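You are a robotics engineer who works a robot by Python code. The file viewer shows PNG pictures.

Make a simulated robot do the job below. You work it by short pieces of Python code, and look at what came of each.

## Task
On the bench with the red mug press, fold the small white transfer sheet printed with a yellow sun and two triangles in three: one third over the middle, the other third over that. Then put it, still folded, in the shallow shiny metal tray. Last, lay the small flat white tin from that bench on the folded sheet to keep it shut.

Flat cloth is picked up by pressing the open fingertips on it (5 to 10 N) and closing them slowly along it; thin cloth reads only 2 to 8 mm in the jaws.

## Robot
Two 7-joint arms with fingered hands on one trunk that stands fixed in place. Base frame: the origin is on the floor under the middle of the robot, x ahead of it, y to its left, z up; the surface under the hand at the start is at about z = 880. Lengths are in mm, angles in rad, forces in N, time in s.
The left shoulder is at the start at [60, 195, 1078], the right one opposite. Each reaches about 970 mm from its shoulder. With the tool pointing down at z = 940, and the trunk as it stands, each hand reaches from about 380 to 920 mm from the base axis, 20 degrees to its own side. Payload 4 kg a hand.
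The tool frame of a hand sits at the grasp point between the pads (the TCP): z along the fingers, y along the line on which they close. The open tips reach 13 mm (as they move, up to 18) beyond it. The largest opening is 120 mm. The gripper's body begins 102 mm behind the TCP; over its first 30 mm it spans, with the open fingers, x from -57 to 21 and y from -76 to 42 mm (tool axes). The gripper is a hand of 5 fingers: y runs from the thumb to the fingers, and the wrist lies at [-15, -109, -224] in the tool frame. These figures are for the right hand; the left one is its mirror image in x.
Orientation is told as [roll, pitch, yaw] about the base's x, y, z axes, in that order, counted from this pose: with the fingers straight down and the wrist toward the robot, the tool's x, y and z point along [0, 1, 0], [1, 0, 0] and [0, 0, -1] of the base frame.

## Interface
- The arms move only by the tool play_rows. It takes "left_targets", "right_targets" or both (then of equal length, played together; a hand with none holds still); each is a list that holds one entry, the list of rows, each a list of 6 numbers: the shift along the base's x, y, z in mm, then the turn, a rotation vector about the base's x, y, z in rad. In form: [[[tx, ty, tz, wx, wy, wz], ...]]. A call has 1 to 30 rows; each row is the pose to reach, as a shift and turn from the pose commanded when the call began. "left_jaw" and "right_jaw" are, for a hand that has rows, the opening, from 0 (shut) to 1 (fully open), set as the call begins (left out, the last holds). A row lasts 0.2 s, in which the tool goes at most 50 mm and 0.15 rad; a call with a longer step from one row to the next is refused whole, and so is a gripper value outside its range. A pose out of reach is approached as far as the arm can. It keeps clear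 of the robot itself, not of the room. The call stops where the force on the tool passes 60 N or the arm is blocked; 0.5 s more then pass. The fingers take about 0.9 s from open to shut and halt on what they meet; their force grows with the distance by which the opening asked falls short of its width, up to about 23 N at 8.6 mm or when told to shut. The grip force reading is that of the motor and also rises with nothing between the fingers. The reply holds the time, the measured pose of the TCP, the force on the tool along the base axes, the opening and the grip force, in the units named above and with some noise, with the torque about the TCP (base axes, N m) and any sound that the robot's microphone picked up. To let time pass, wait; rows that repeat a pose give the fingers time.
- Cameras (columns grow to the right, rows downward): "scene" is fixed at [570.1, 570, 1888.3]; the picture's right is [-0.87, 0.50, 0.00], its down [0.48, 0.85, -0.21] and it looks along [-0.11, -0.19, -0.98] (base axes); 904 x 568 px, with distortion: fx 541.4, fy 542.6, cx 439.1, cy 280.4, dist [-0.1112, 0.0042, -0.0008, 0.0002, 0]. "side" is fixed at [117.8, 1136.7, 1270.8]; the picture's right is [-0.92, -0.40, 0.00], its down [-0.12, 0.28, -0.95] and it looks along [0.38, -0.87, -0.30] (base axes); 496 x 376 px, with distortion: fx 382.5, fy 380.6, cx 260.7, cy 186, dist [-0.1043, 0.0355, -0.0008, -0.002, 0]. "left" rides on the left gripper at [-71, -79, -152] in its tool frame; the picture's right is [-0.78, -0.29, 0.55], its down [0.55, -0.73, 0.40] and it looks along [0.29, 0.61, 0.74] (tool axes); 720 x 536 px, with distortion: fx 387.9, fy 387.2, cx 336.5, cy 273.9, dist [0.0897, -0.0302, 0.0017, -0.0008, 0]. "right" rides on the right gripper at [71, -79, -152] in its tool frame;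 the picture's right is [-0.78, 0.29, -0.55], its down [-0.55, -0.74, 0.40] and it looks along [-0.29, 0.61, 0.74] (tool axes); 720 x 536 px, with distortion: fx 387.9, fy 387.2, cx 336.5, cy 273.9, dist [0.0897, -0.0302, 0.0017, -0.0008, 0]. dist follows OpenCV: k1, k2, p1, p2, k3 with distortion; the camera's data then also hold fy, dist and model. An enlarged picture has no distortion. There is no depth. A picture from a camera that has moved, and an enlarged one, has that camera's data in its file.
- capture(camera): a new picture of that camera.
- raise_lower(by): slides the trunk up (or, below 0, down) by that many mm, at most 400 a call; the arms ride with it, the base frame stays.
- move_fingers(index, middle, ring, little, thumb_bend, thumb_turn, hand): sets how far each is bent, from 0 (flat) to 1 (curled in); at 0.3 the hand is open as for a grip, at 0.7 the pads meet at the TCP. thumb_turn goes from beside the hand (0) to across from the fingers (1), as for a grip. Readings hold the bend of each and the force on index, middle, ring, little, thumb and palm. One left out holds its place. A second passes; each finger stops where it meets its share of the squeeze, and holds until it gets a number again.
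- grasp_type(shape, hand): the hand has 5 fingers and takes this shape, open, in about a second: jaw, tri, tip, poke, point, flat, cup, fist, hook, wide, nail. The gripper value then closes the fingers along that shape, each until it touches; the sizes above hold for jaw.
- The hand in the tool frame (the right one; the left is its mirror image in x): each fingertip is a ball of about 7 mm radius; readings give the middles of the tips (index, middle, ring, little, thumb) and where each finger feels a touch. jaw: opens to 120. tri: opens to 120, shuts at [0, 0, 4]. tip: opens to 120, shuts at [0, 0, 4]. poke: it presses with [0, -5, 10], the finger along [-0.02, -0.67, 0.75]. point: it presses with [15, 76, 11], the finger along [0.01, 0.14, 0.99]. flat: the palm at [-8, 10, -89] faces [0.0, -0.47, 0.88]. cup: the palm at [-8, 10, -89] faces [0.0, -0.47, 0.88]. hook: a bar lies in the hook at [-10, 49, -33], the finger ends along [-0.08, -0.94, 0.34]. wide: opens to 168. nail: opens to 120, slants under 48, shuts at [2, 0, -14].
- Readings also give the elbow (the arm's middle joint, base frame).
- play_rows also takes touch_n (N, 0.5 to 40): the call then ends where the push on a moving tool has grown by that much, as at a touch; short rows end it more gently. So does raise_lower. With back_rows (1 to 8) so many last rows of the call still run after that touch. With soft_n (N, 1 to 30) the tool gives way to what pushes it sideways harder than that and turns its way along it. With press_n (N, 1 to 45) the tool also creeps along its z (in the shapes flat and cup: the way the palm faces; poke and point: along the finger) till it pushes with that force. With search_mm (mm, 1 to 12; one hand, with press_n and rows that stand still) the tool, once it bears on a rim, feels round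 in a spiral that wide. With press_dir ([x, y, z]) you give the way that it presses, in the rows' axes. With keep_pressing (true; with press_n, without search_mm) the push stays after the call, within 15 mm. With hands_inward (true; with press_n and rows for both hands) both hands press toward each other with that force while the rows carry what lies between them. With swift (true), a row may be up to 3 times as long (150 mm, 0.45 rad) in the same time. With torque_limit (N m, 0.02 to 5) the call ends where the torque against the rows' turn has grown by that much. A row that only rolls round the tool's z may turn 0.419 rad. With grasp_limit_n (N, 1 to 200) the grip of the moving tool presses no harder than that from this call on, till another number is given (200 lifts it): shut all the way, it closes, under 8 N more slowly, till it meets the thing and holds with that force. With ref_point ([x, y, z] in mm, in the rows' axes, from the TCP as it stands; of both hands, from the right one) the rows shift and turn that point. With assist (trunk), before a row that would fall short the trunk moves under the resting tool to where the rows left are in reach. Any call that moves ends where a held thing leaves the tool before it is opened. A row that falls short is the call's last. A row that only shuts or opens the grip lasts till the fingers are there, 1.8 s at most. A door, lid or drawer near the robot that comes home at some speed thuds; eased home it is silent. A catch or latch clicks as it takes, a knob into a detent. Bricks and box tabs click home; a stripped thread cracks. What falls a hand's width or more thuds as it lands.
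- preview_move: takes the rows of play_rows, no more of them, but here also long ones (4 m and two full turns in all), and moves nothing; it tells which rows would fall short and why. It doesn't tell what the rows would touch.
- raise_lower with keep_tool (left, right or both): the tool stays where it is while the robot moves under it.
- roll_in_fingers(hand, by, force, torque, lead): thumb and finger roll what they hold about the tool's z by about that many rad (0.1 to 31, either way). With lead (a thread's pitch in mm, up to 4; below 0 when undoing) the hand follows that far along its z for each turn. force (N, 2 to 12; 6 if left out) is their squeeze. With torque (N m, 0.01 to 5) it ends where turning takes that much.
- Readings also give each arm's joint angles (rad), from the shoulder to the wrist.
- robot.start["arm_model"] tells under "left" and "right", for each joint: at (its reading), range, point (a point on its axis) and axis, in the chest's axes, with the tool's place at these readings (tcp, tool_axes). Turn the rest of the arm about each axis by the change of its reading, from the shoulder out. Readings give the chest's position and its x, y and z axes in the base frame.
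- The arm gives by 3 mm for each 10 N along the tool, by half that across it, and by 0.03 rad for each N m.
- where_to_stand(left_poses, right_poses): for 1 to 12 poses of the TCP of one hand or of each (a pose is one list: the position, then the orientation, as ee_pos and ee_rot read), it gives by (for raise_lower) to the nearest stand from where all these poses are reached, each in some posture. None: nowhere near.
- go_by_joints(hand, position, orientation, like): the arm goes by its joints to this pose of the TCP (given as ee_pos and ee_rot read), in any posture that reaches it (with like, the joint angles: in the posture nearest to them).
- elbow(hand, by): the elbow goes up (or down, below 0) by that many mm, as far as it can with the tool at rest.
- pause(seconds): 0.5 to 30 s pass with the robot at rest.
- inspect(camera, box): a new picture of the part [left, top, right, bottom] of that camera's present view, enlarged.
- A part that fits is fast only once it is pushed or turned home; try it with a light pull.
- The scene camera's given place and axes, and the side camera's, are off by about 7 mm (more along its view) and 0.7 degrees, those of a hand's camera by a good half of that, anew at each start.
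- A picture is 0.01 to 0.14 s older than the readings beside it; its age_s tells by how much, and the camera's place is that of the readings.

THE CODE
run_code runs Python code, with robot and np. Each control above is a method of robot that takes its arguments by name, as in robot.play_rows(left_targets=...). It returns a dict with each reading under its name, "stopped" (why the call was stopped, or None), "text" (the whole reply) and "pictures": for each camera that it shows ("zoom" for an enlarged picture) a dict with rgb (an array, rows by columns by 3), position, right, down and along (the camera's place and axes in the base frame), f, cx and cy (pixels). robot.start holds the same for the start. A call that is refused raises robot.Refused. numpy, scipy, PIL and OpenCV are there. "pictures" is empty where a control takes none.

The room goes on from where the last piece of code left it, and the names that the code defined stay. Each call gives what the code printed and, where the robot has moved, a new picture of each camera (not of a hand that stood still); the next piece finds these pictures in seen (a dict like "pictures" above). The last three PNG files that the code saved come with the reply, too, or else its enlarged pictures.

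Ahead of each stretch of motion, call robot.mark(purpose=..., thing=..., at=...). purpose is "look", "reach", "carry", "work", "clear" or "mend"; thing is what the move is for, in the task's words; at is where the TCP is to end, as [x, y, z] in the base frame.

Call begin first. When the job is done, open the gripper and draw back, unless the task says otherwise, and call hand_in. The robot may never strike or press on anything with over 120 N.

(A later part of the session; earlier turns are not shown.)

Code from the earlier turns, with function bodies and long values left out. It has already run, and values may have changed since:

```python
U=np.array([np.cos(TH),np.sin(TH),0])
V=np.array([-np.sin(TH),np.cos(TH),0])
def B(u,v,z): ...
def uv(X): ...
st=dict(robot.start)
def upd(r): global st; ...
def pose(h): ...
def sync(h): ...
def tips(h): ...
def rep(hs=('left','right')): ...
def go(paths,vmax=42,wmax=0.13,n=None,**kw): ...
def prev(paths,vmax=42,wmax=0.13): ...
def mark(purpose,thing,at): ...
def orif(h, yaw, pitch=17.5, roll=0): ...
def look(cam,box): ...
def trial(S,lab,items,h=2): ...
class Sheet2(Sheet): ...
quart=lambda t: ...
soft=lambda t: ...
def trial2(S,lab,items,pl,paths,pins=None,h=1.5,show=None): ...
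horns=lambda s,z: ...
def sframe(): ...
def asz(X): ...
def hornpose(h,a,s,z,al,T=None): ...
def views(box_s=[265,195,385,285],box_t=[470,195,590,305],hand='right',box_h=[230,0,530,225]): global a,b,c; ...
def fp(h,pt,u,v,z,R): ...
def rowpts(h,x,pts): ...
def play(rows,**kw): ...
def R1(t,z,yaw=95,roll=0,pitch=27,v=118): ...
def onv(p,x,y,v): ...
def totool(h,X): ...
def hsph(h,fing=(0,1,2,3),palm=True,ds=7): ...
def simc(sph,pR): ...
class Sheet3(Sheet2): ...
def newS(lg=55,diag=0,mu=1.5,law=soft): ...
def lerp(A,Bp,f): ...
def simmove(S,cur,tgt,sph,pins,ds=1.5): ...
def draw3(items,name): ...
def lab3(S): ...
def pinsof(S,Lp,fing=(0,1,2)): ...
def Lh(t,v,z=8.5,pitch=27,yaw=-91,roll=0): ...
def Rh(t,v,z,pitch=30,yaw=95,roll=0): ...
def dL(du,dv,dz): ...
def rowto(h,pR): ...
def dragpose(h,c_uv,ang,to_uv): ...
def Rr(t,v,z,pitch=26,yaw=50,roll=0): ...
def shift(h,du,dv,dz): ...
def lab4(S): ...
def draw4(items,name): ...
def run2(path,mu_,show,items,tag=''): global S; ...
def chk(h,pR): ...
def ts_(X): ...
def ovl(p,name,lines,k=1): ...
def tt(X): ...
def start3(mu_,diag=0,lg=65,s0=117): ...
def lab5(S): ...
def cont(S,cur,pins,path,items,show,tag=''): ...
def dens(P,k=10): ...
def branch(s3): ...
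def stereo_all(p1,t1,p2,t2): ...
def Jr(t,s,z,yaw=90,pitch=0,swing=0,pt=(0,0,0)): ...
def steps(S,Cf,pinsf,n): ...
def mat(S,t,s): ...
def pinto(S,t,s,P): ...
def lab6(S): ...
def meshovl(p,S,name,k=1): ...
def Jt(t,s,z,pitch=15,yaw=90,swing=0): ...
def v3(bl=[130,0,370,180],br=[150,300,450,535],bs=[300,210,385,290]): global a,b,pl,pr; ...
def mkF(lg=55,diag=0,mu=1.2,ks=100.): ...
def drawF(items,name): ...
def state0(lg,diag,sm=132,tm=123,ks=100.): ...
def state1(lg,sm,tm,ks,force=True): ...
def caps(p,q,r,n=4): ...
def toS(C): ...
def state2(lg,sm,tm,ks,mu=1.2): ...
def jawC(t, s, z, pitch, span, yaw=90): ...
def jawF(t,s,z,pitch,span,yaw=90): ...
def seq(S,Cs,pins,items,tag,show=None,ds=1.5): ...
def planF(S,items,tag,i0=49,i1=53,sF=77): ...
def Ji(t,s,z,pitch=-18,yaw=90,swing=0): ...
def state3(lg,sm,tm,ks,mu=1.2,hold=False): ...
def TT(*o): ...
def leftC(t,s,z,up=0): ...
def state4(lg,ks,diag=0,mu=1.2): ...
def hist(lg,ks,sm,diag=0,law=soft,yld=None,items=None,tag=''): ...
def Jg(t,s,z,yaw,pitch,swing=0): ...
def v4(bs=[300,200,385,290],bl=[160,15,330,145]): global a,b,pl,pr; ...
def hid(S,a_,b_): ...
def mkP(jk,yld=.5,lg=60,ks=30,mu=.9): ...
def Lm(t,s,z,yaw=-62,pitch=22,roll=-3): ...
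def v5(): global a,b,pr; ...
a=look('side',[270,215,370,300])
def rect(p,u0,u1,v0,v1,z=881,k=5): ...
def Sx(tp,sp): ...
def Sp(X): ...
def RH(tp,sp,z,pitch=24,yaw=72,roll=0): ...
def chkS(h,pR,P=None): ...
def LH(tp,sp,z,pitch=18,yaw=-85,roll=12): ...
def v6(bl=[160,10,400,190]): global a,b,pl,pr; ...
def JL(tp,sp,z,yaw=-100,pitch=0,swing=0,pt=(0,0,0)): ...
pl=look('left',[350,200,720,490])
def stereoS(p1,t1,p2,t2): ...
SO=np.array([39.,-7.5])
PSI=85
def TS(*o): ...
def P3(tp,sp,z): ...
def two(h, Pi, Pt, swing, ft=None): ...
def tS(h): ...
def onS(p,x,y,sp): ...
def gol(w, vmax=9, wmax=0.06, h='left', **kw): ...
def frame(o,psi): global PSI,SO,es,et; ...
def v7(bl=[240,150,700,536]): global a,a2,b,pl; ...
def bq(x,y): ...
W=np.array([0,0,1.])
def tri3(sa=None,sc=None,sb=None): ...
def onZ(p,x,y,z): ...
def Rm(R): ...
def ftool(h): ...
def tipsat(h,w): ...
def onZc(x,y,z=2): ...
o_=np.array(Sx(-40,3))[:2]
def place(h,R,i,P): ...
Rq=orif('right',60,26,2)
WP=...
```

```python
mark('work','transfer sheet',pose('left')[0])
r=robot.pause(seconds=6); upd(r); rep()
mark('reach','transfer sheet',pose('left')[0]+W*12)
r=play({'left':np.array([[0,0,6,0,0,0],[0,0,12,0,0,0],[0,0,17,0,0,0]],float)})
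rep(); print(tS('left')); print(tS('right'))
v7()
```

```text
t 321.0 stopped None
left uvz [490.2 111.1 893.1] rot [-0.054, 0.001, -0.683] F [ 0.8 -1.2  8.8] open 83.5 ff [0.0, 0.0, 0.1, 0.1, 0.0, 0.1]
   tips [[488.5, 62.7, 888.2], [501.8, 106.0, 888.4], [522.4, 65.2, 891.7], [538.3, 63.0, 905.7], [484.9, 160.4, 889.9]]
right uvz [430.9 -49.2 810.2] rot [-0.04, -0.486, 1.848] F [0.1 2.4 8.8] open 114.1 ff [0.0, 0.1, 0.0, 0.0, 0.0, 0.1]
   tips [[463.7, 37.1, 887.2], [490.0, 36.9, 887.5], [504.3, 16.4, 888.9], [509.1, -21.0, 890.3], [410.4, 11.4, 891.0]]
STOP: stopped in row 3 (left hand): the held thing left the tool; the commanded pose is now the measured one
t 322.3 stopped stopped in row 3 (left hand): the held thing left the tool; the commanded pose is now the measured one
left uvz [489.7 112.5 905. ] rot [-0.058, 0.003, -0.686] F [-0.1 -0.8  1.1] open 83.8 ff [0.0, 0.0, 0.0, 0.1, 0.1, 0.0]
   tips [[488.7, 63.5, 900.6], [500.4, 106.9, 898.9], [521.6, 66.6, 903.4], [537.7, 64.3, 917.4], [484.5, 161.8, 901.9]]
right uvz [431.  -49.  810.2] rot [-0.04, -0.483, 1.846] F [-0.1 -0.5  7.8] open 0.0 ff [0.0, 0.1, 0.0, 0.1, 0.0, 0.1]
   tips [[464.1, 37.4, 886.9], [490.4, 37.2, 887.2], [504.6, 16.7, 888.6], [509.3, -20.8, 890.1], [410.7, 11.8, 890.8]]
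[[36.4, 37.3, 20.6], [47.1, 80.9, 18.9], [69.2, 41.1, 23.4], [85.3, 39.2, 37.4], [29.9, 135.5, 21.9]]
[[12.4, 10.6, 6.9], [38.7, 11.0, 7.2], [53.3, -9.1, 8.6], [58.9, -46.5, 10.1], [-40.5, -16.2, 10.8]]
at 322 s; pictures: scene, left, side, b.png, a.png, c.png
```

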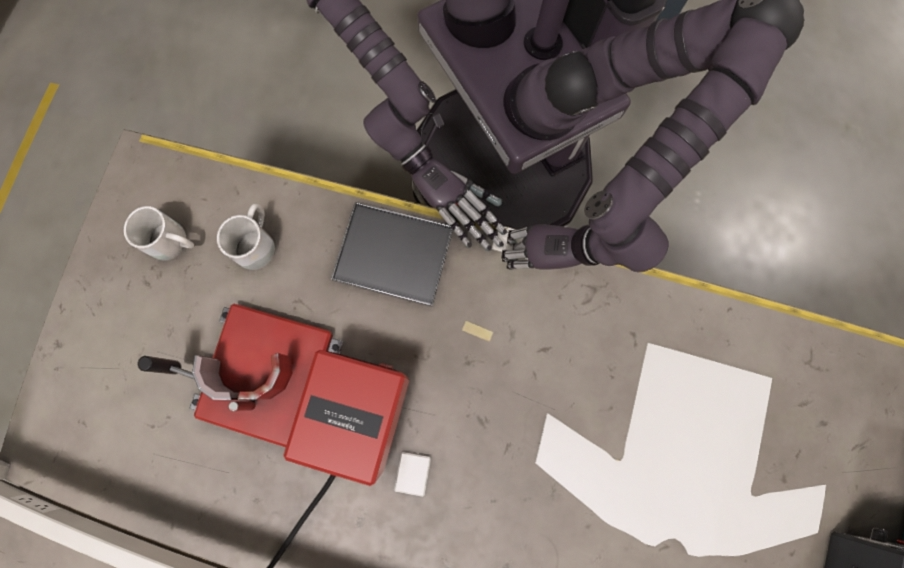

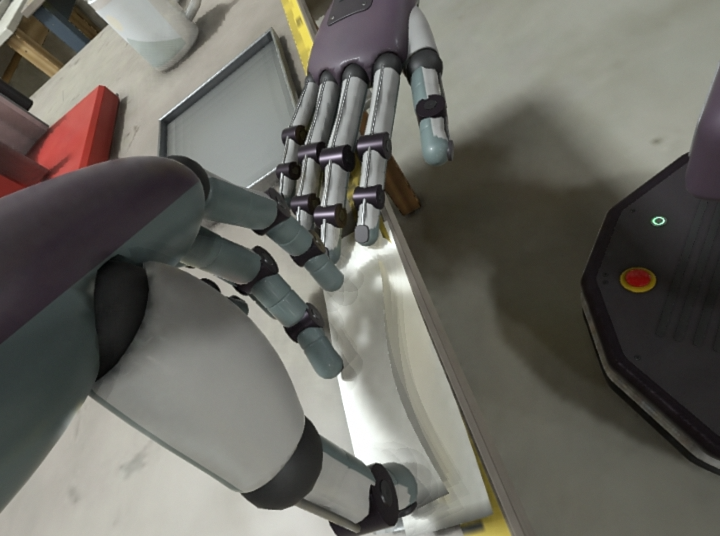

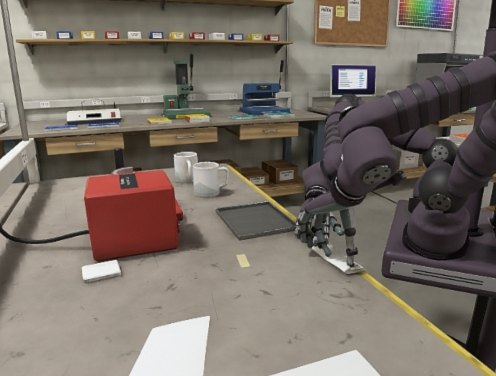

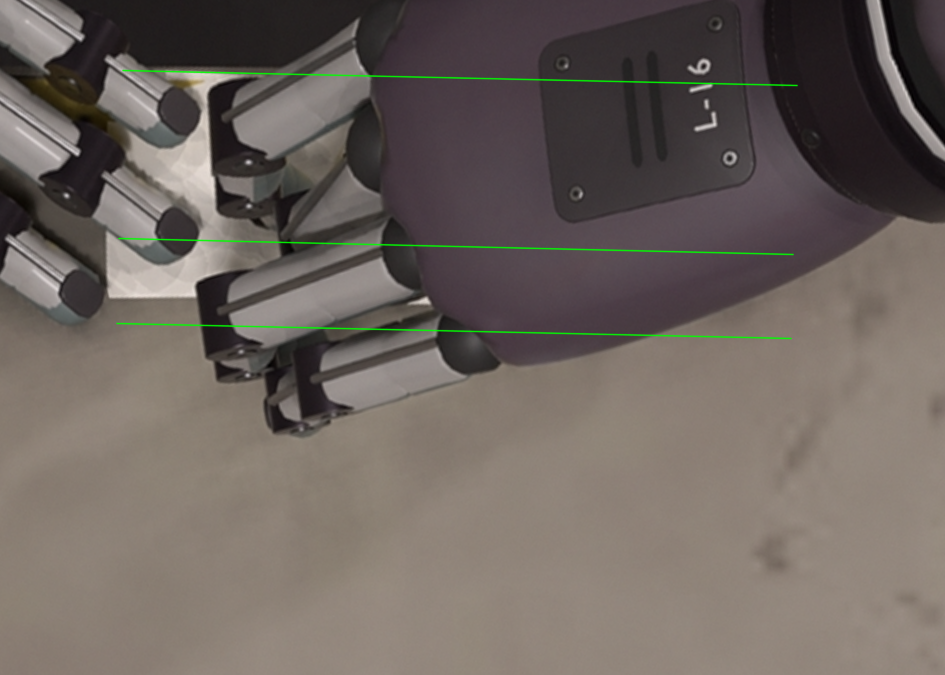

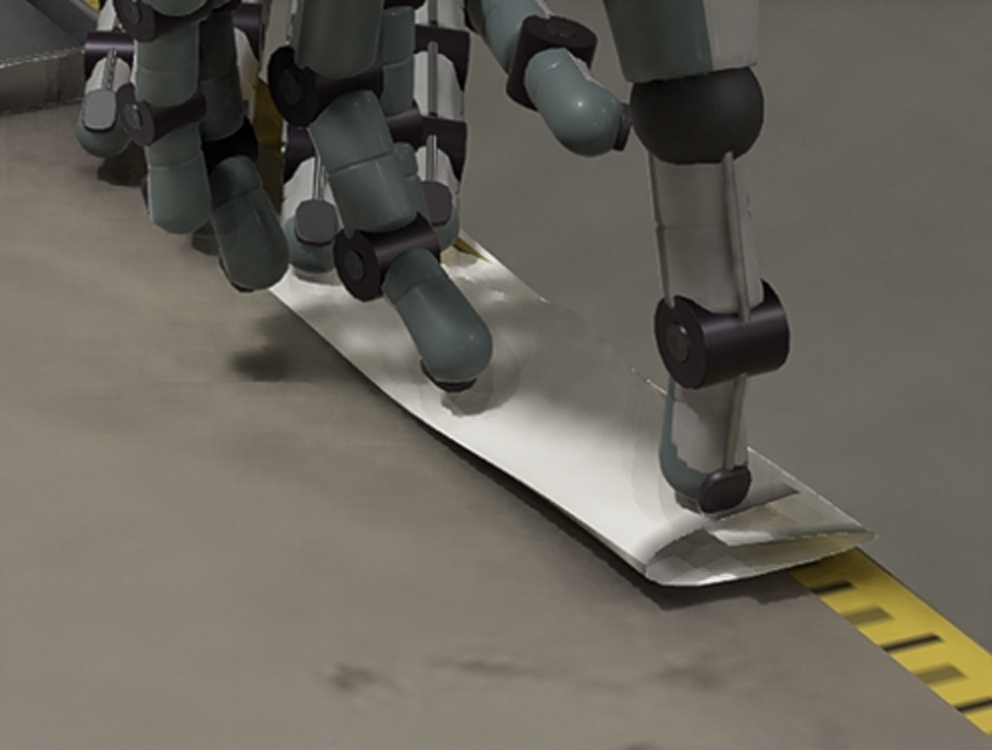

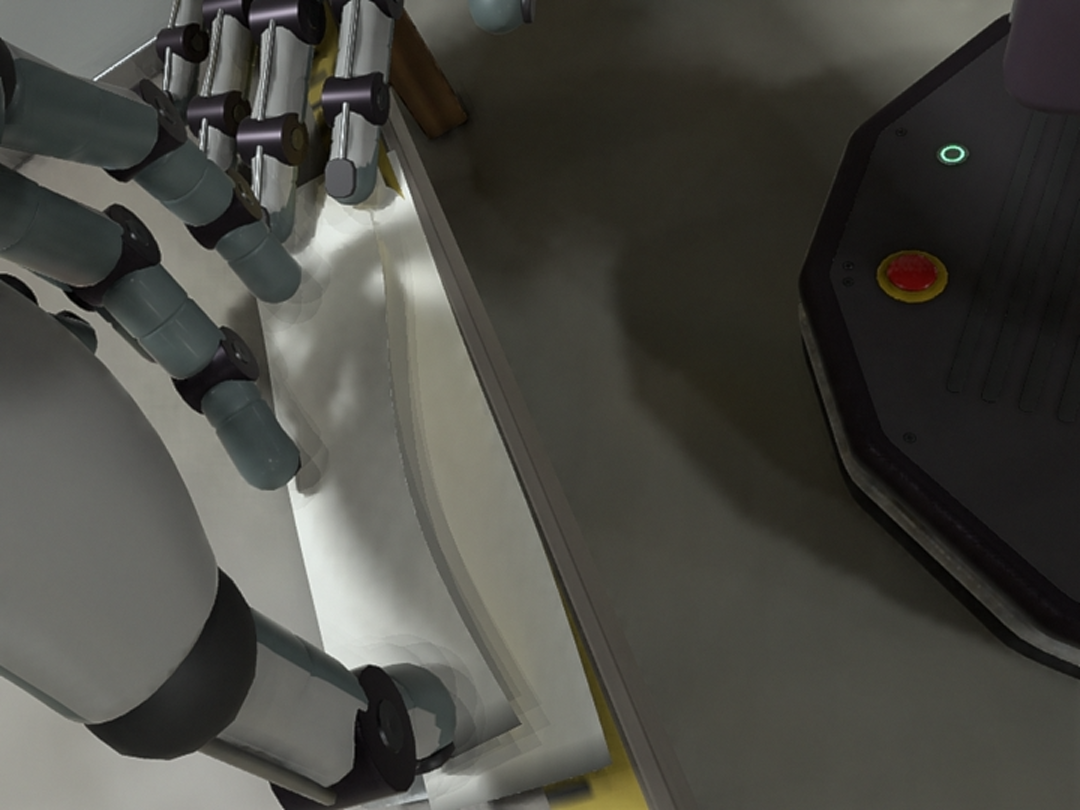

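```python
sync('left')
w1=JL(26,80,26,yaw=-89); w2_=JL(24.5,77,25,yaw=-91.3); w3=JL(24.5,76.5,16,yaw=-91.3)
print(uv(w3[0]))
mark('reach','transfer sheet',w3[0])
go({'left':[w1,w2_]},vmax=3,wmax=0.03,left_jaw=0.58)
rep(); print(tS('left')); print(tS('right'))
v7()
```

```text
[477.7 103.  896. ]
t 324.5 stopped None
left uvz [477.3 103.9 903.8] rot [-0.003, -0.001, -0.807] F [-0.5  0.8  1.1] open 69.5 ff [0.0, 0.0, 0.0, 0.0, 0.0, 0.1]
   tips [[470.4, 62.2, 899.5], [487.7, 61.8, 898.7], [503.7, 60.5, 903.1], [519.5, 58.4, 918.0], [478.4, 146.9, 899.9]]
right uvz [431.1 -48.7 810.3] rot [-0.038, -0.483, 1.844] F [-0.2 -0.2  8.8] open 114.5 ff [0.1, 0.0, 0.0, 0.0, 0.0, 0.0]
   tips [[464.4, 37.6, 887.0], [490.7, 37.4, 887.3], [504.9, 16.8, 888.6], [509.6, -20.6, 890.1], [411.1, 12.1, 891.0]]
[[18.1, 35.6, 19.5], [35.4, 35.6, 18.7], [51.4, 34.6, 23.1], [67.3, 32.9, 38.0], [24.2, 120.4, 19.9]]
[[12.6, 10.8, 7.0], [38.9, 11.2, 7.3], [53.6, -9.0, 8.6], [59.2, -46.3, 10.1], [-40.1, -15.9, 11.0]]
at 325 s; pictures: scene, right, left, side, b.png, a.png, c.png
```

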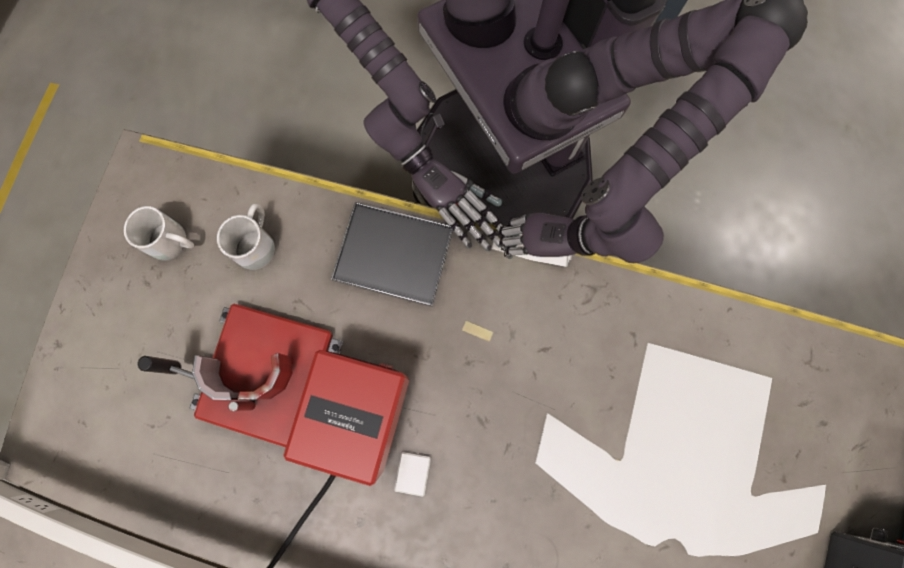

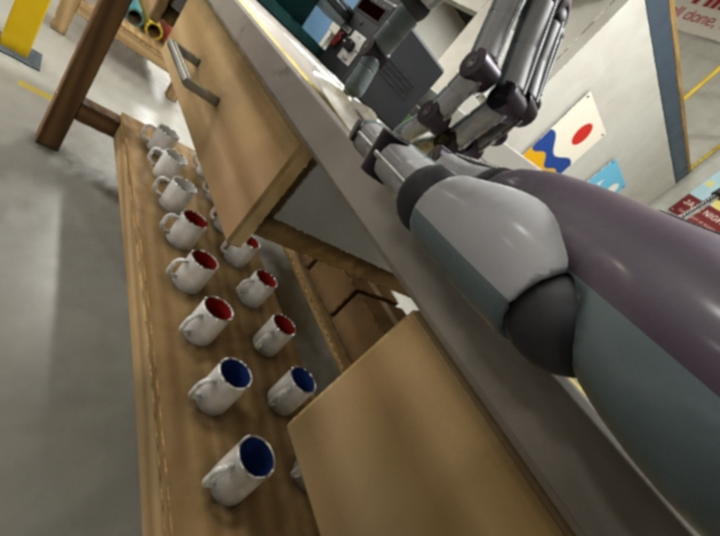

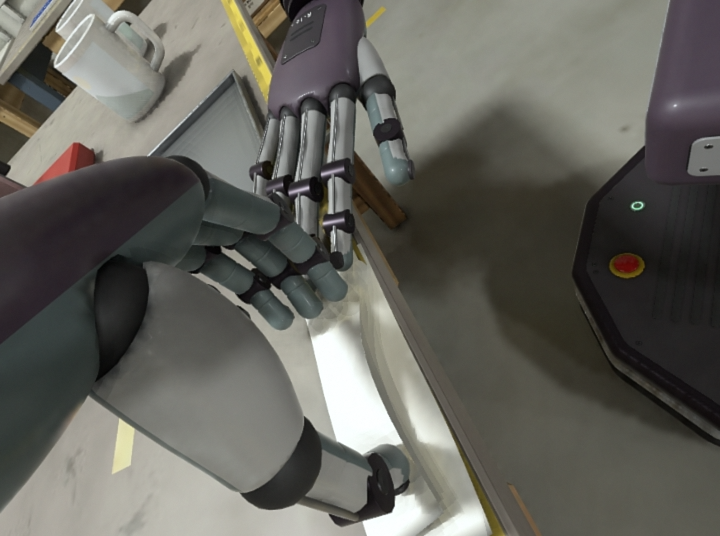

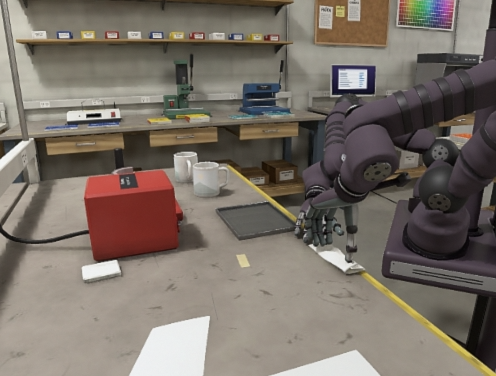

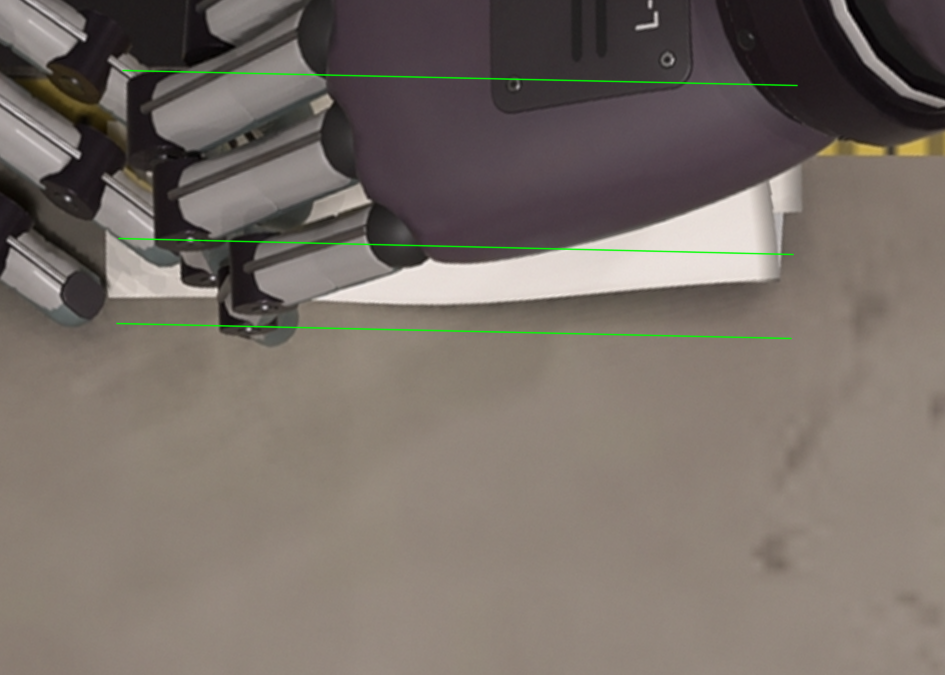

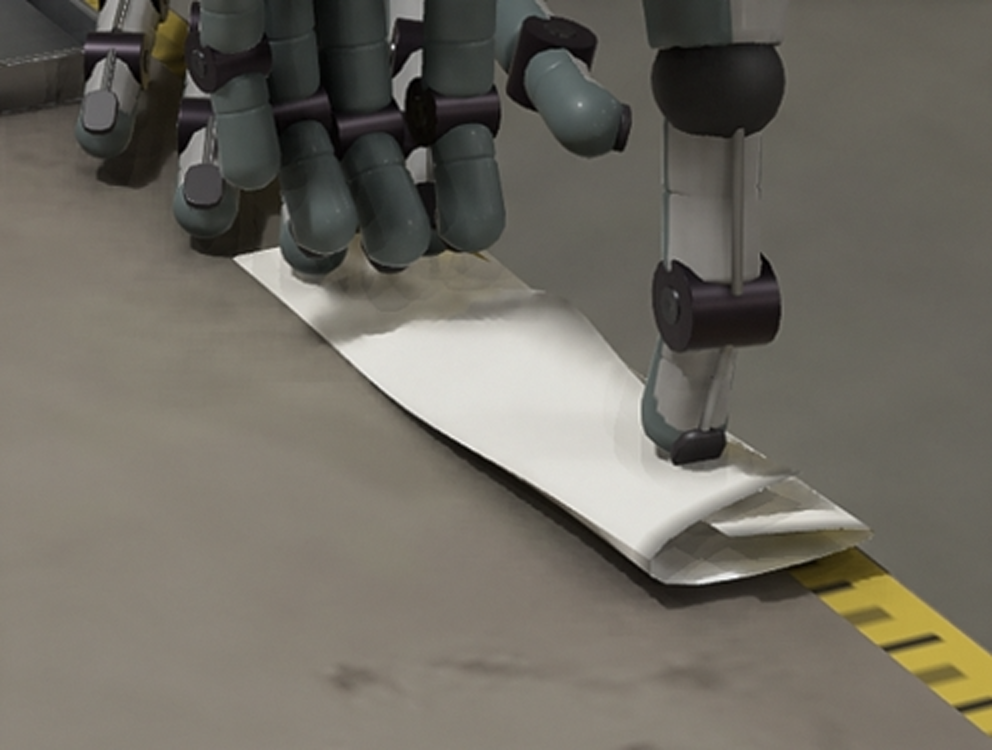

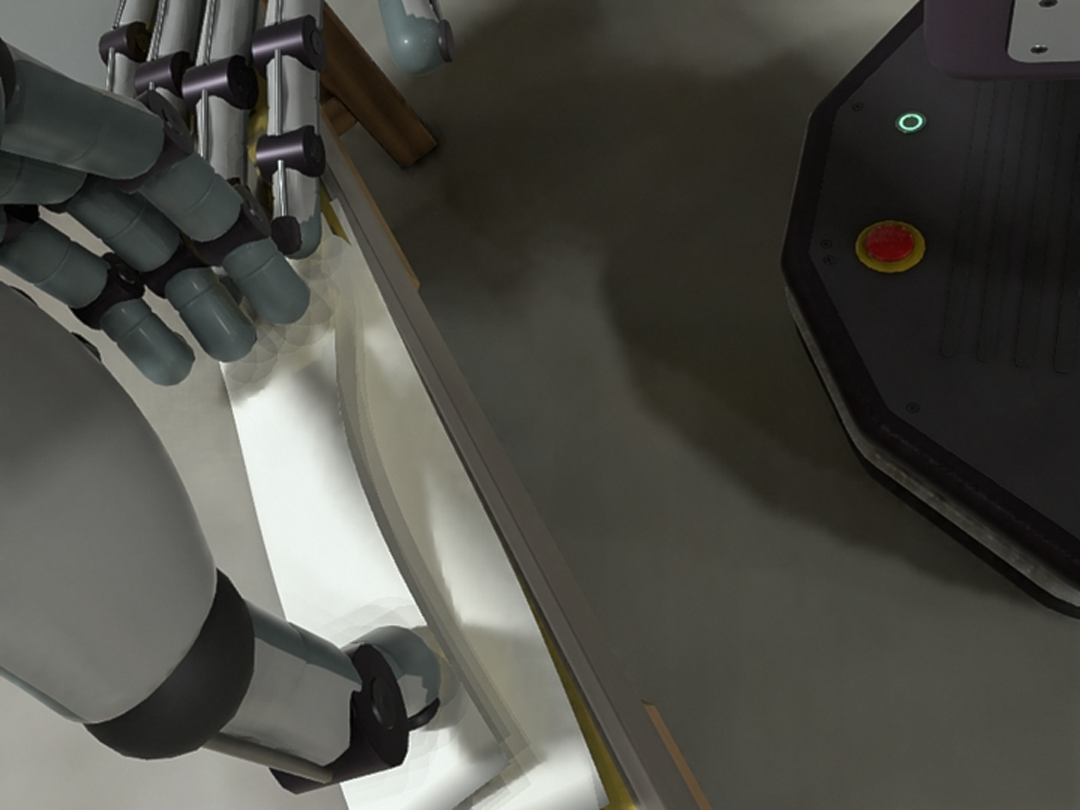

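```python
w3=JL(26,76,16,yaw=-91.3)
go({'left':[w3]},vmax=4,wmax=0.03)
r=play({'left':np.zeros((3,6))},press_n=10,press_dir=[0,0,-1],keep_pressing=True)
rep(['left']); print(tS('left'))
dd=-(np.cos(np.radians(60))*U+np.sin(np.radians(60))*V)
rows=np.array([np.r_[dd*d_+W*z_,0,0,0] for d_,z_ in ((0,7),(2,13),(12,19),(30,28),(50,40))])
mark('clear','transfer sheet',pose('right')[0]+rows[-1,:3])
r=play({'right':rows})
rep(); print(tS('left')); print(tS('right'))
v7()
```

```text
t 327.3 stopped None
left uvz [478.1 103.5 893.4] rot [0.0, -0.005, -0.809] F [0.7 0.1 5.5] open 70.3 ff [0.0, 0.1, 0.1, 0.0, 0.0, 0.1]
   tips [[471.2, 61.8, 889.2], [488.5, 61.3, 888.5], [504.4, 60.0, 892.9], [520.2, 58.0, 907.9], [479.4, 146.5, 889.3]]
[[18.9, 35.2, 9.2], [36.2, 35.1, 8.5], [52.1, 34.1, 12.9], [68.0, 32.5, 27.9], [25.2, 120.1, 9.3]]
t 329.0 stopped None
left uvz [478.4 103.2 893.5] rot [-0.001, -0.009, -0.811] F [-0.6  0.8  9.5] open 70.6 ff [0.1, 0.0, 0.0, 0.1, 0.0, 0.0]
   tips [[471.3, 61.4, 889.5], [488.8, 62.1, 889.0], [504.5, 59.6, 893.2], [520.3, 57.6, 908.2], [478.3, 146.7, 890.2]]
right uvz [402.1 -93.8 845.6] rot [-0.038, -0.453, 1.848] F [ 0.2 -0.1 -0.8] open 114.5 ff [0.1, 0.0, 0.1, 0.1, 0.0, 0.0]
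   tips [[436.1, -5.4, 919.5], [462.2, -5.4, 919.5], [476.7, -25.9, 921.1], [481.6, -63.3, 923.4], [382.9, -31.0, 925.0]]
[[19.0, 34.8, 9.5], [36.5, 35.9, 9.0], [52.2, 33.7, 13.2], [68.1, 32.1, 28.2], [24.1, 120.2, 10.2]]
[[-14.7, -32.8, 39.5], [11.4, -32.2, 39.5], [26.4, -52.4, 41.1], [32.1, -89.6, 43.4], [-67.3, -59.6, 45.0]]
at 329 s; pictures: scene, right, left, side, b.png, a.png, c.png
```

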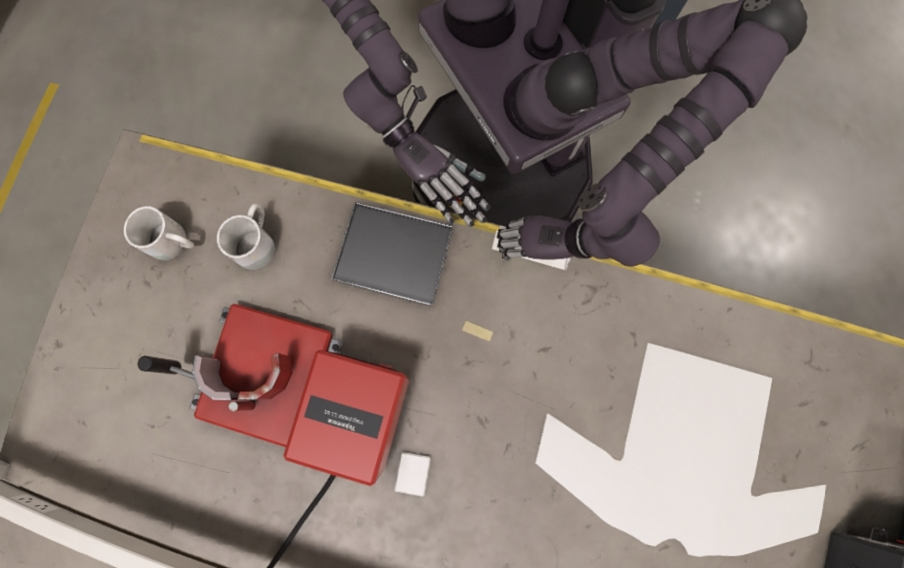

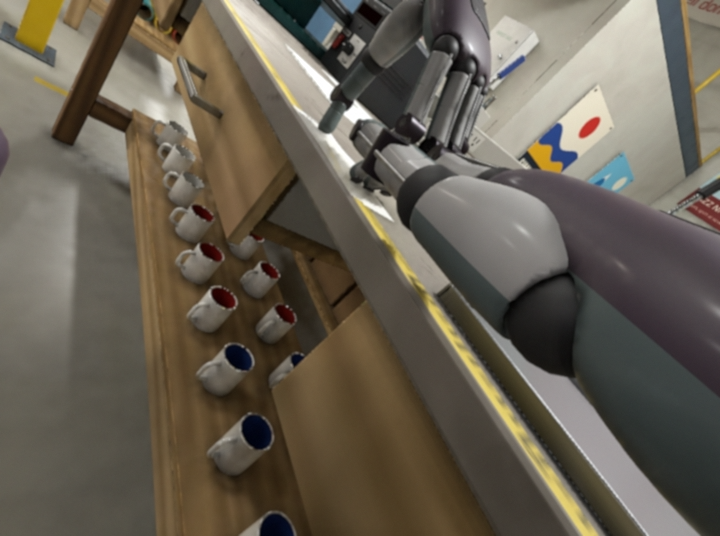

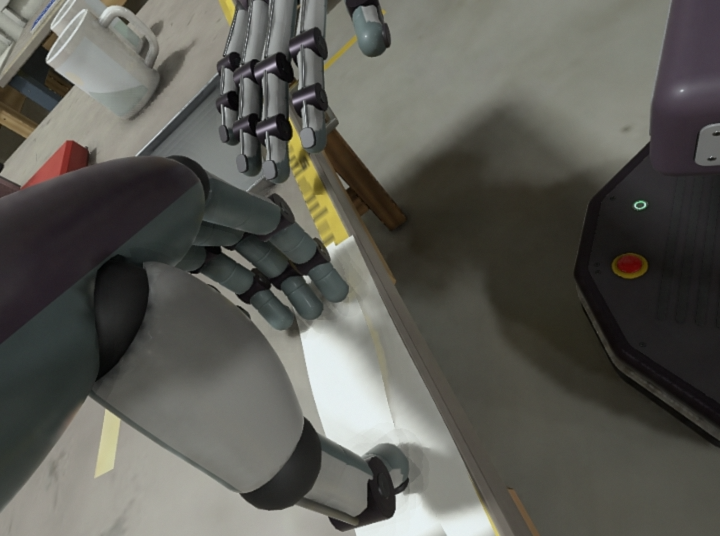

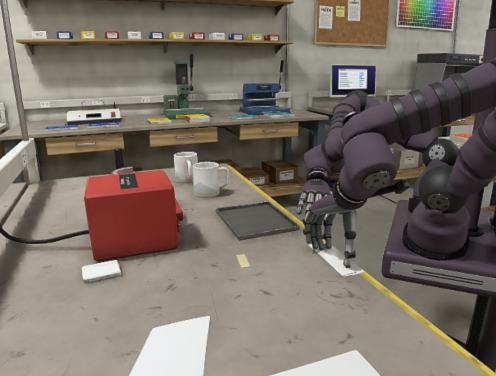

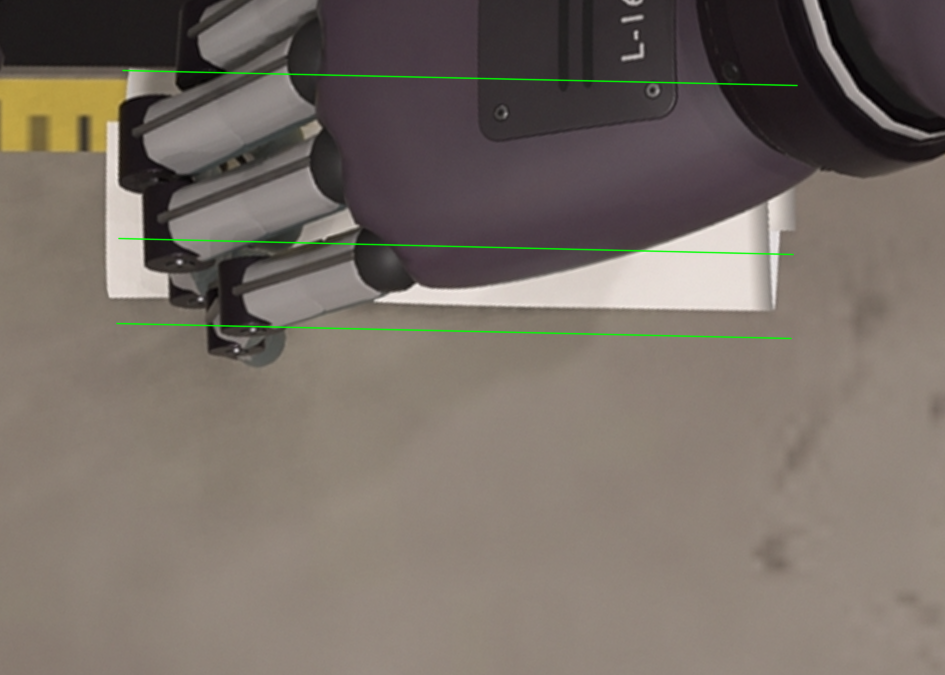

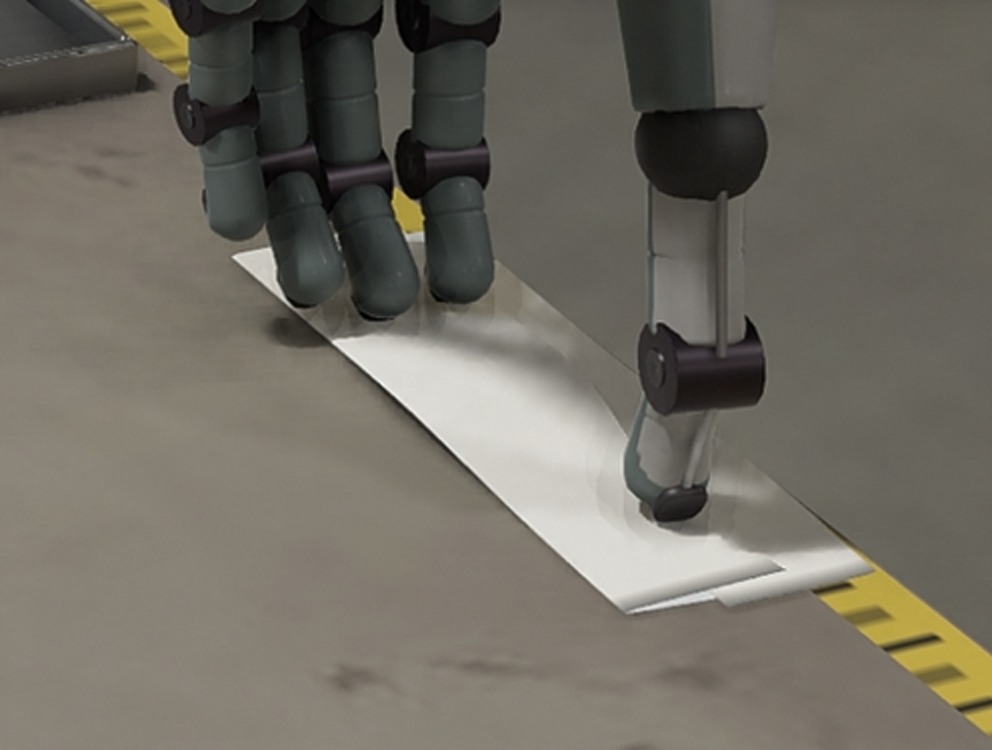

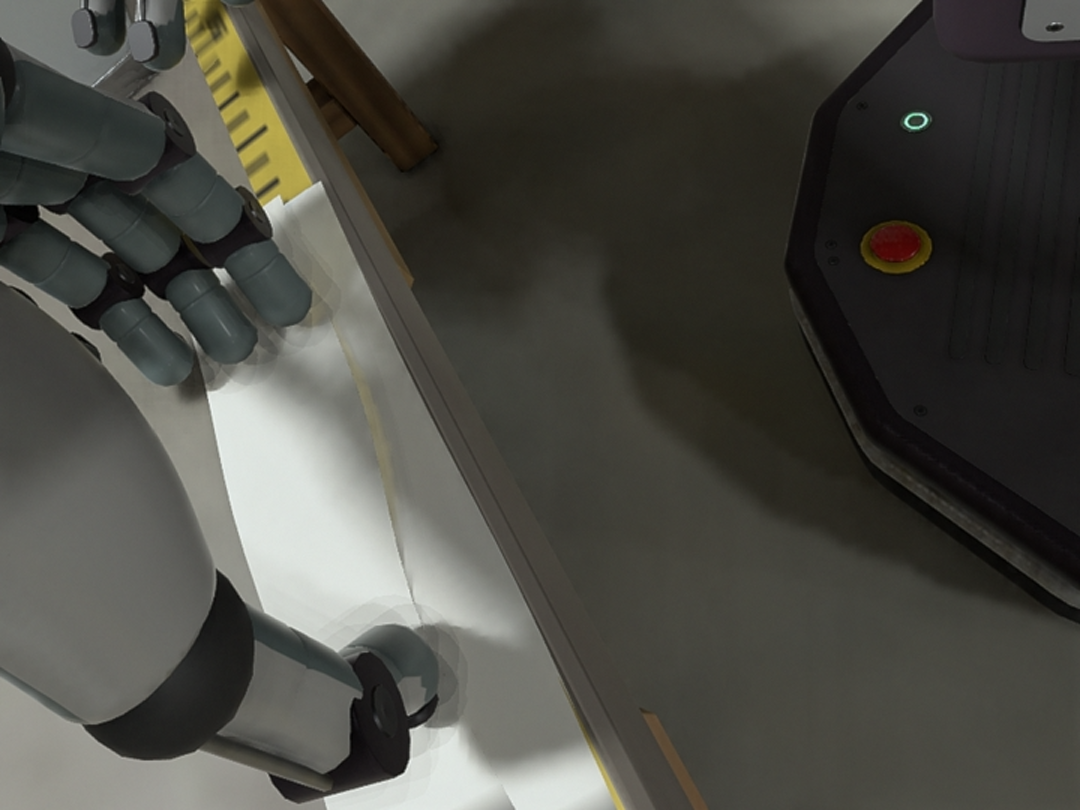

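```python
mark('reach','folded transfer sheet',pose('left')[0])
for j_ in (0.53,0.48):
    r=play({'left':np.zeros((2,6))},left_jaw=j_,press_n=10,press_dir=[0,0,-1],keep_pressing=True,grasp_limit_n=12)
    rep(['left']); print(tS('left'))
v7()
```

```text
t 330.3 stopped None
left uvz [477.5 101.8 893. ] rot [0.002, -0.001, -0.809] F [ 0.8 -1.5  9.6] open 54.7 ff [0.1, 0.0, 0.0, 0.0, 0.0, 0.0]
   tips [[470.7, 66.4, 888.8], [487.9, 67.7, 889.2], [505.0, 70.6, 892.7], [519.5, 68.5, 907.9], [478.2, 135.3, 888.1]]
[[18.3, 39.8, 8.8], [35.5, 41.5, 9.2], [52.5, 44.8, 12.7], [67.0, 43.0, 27.9], [24.2, 108.8, 8.1]]
t 331.6 stopped None
left uvz [477.3 101.4 893.3] rot [0.0, 0.001, -0.812] F [-1.7 -1.7 11.8] open 57.3 ff [0.0, 0.0, 0.0, 0.0, 0.0, 0.0]
   tips [[470.8, 67.1, 888.4], [487.1, 65.0, 887.4], [504.5, 65.0, 893.3], [518.5, 61.3, 908.3], [476.8, 137.0, 889.3]]
[[18.4, 40.5, 8.4], [34.7, 38.7, 7.4], [52.1, 39.1, 13.3], [66.2, 35.8, 28.3], [22.8, 110.5, 9.3]]
at 332 s; pictures: scene, left, side, b.png, a.png, c.png
```

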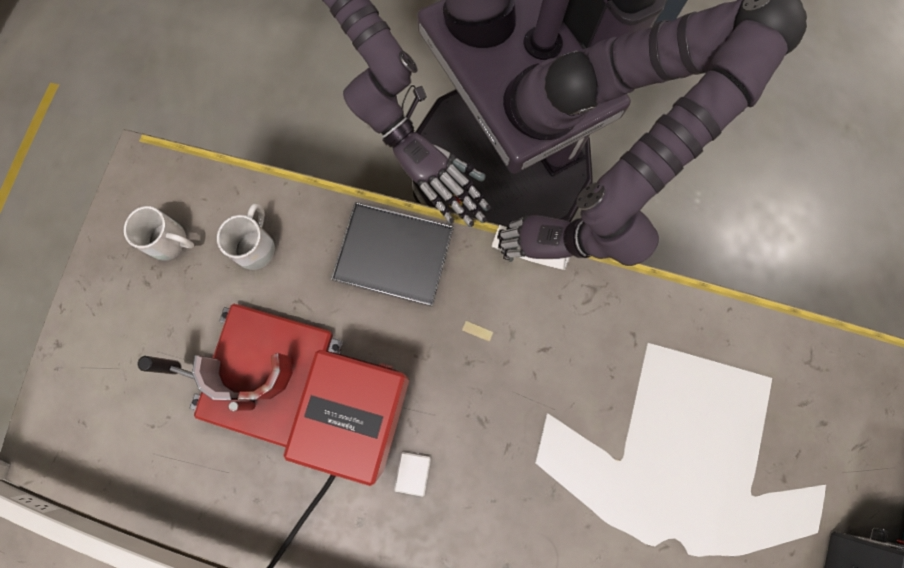

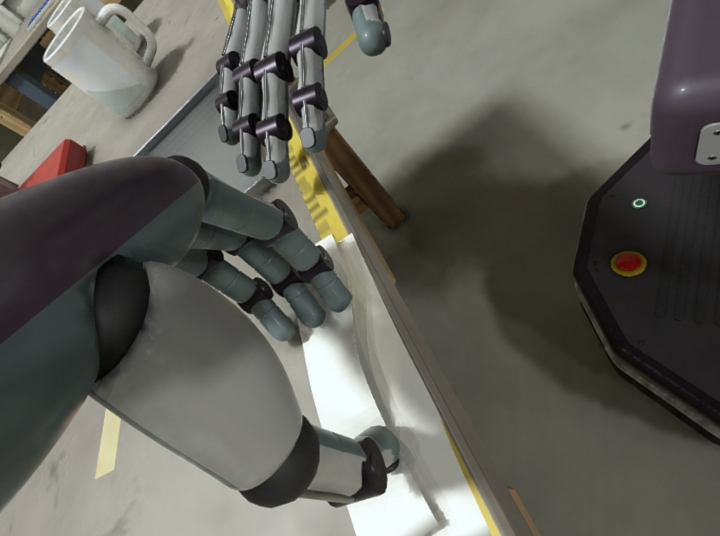

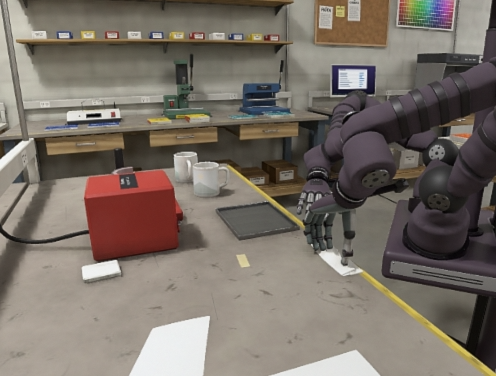

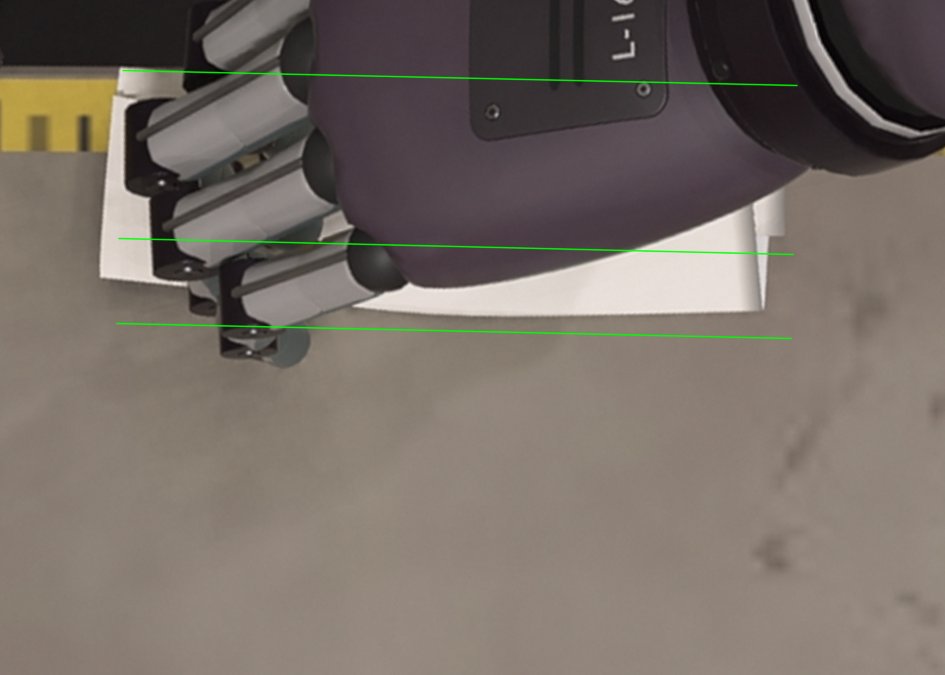

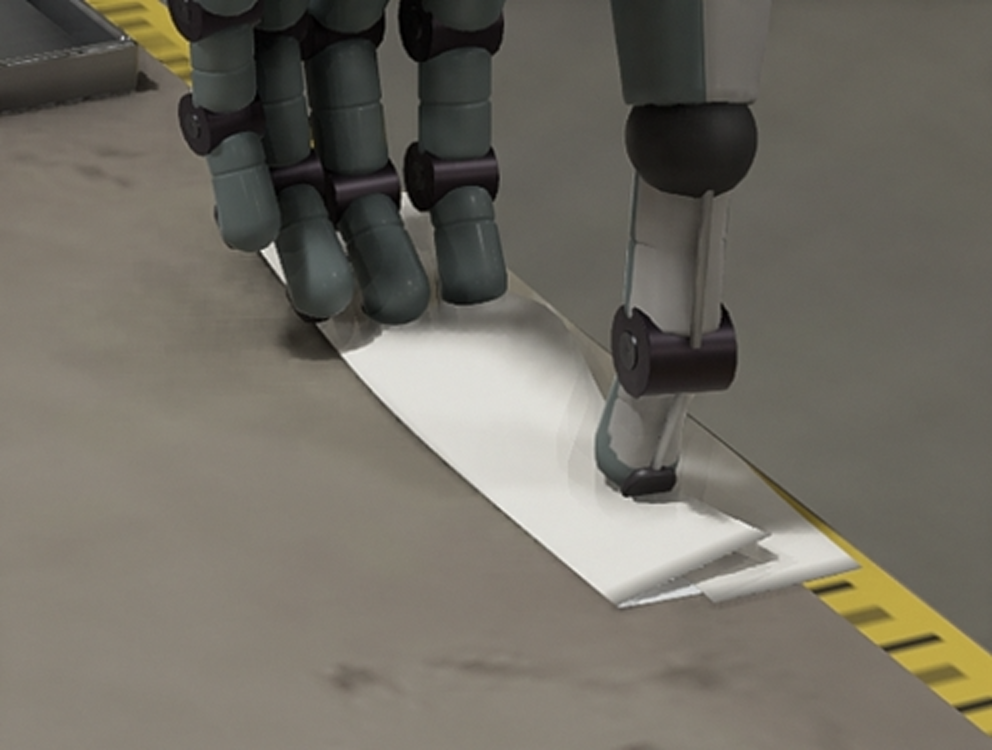

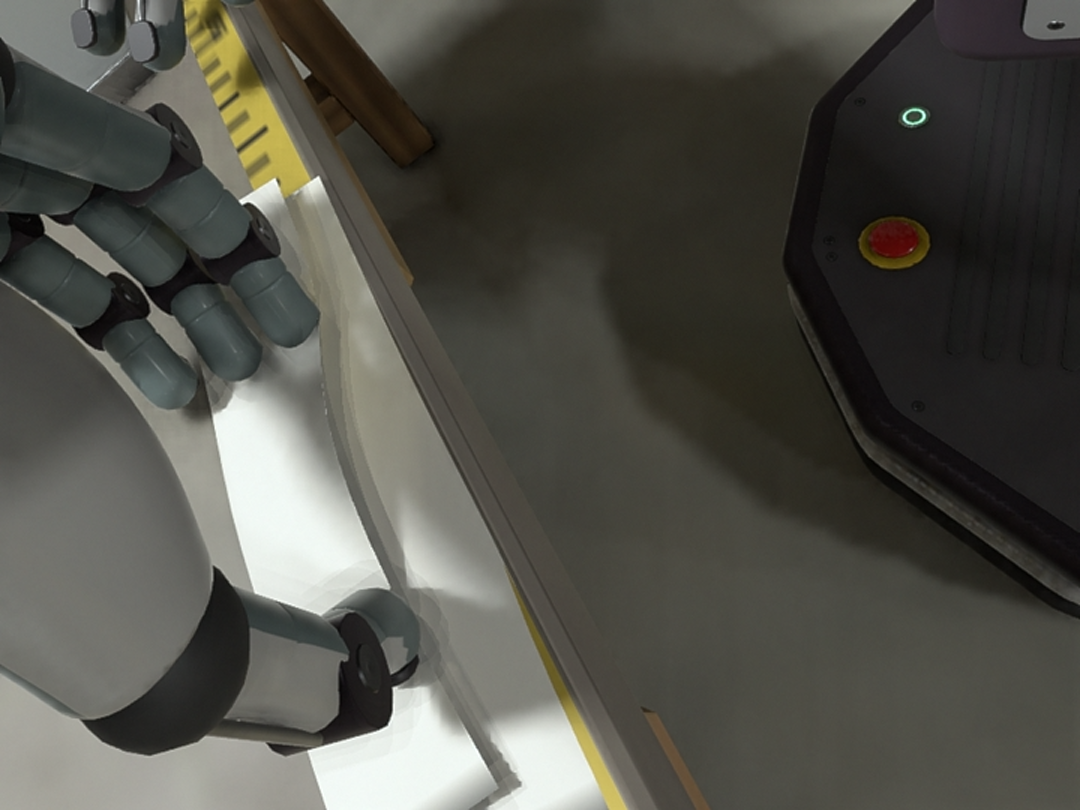

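```python
print(st['left'].keys() if isinstance(st,dict) and 'left' in st else list(st.keys()))
print(r['text'])
z1=look('side',(312,240,362,278))
from PIL import Image
Image.fromarray(z1['rgb']).resize((1240,940),Image.LANCZOS).save('a.png')
z2=look('right',(290,90,450,210))
Image.fromarray(z2['rgb']).resize((1080,810),Image.LANCZOS).save('b.png')
z3=look('left',(240,250,480,530))
Image.fromarray(z3['rgb']).save('c.png')
```

```text
['stopped', 'text', 'time', 'left_ee_pos', 'left_ee_rot', 'left_wrist_force', 'left_torque', 'left_opening', 'left_gripper_force', 'left_shape', 'left_bend', 'left_finger forces', 'left_fingertips', 'left_joint angles', 'left_elbow', 'right_ee_pos', 'right_ee_rot', 'right_wrist_force', 'right_torque', 'right_opening', 'right_gripper_force', 'right_shape', 'right_bend', 'right_finger forces', 'right_fingertips', 'right_joint angles', 'right_elbow', 'trunk travel left (down, up)', 'chest position', 'chest axes', 'pictures', 'arm_model', "left joints allow a turn about the tool's z of", "right joints allow a turn about the tool's z of", 'stopped in row 8 (right hand)', 'right_still pressing with', 'left_mean force', 'right_mean force', 'taken', 'stopped in row 4 (right hand)', 'stopped in row 10 (left hand)', 'stopped in row 7 (left hand)', 'stopped in row 5 (left hand)', 'left_still pressing with', 'stopped in row 4 (left hand)', 'left_touch', 'stopped in row 6 (left hand)', 'stopped in row 8 (left hand)', 'right_touch', 'stopped in row 3 (left hand)', 'stopped in row 9 (left hand)']
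time: 331.6
left_ee_pos: [265.8, 409.2, 893.3]
left_ee_rot: [0.0, 0.001, -0.812]
left_wrist_force: [0.0, -2.4, 11.8]
left_mean force: [0.4, -1.45, 10.09]
left_still pressing with: 10
left_torque: [0.01, 0.0, -0.04]
left_opening: 57.3
left_gripper_force: 0.0
left_shape: jaw
left_bend: [0.51, 0.5, 0.51, 0.51, 0.51, 1.0]
left_finger forces: [0.0, 0.0, 0.0, 0.0, 0.0, 0.0]
left_fingertips: [[-5.6, 34.5, 4.9], [10.8, 36.1, 5.9], [28.2, 35.7, 0.0], [42.3, 39.0, -15.0], [-1.4, -35.6, 4.0]]
left_joint angles: [-0.199, -0.553, -0.75, 2.328, -0.04, 0.923, -1.401]
left_elbow: [-94.0, 357.3, 1272.1]
right_ee_pos: [350.6, 217.7, 845.6]
right_ee_rot: [-0.036, -0.453, 1.846]
right_wrist_force: [0.5, -0.2, 0.1]
right_mean force: [-0.03, 0.17, -0.26]
right_torque: [0.02, 0.01, 0.0]
right_opening: 114.5
right_gripper_force: 0.1
right_shape: flat
right_bend: [0.0, 0.0, 0.0, 0.01, 0.33, 0.0]
right_finger forces: [0.0, 0.0, 0.0, 0.1, 0.0, 0.0]
right_fingertips: [[12.3, 116.7, -25.9], [-10.3, 128.1, -19.5], [-33.2, 119.0, -24.8], [-56.2, 92.8, -39.3], [45.3, 75.7, -53.2]]
right_joint angles: [0.279, 1.007, 1.103, 2.227, -0.63, 0.176, -0.724]
right_elbow: [363.9, -303.5, 1141.4]
left joints allow a turn about the tool's z of: [2.967, -3.142]
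trunk travel left (down, up): [-418.0, 172.0]
chest position: [0.5, 0.1, 996.2]
chest axes: [[1.0, 0.0, -0.0007], [0.0, 1.0, -0.0004], [0.0007, 0.0004, 1.0]]
at 332 s; pictures: a.png, b.png, c.png
```

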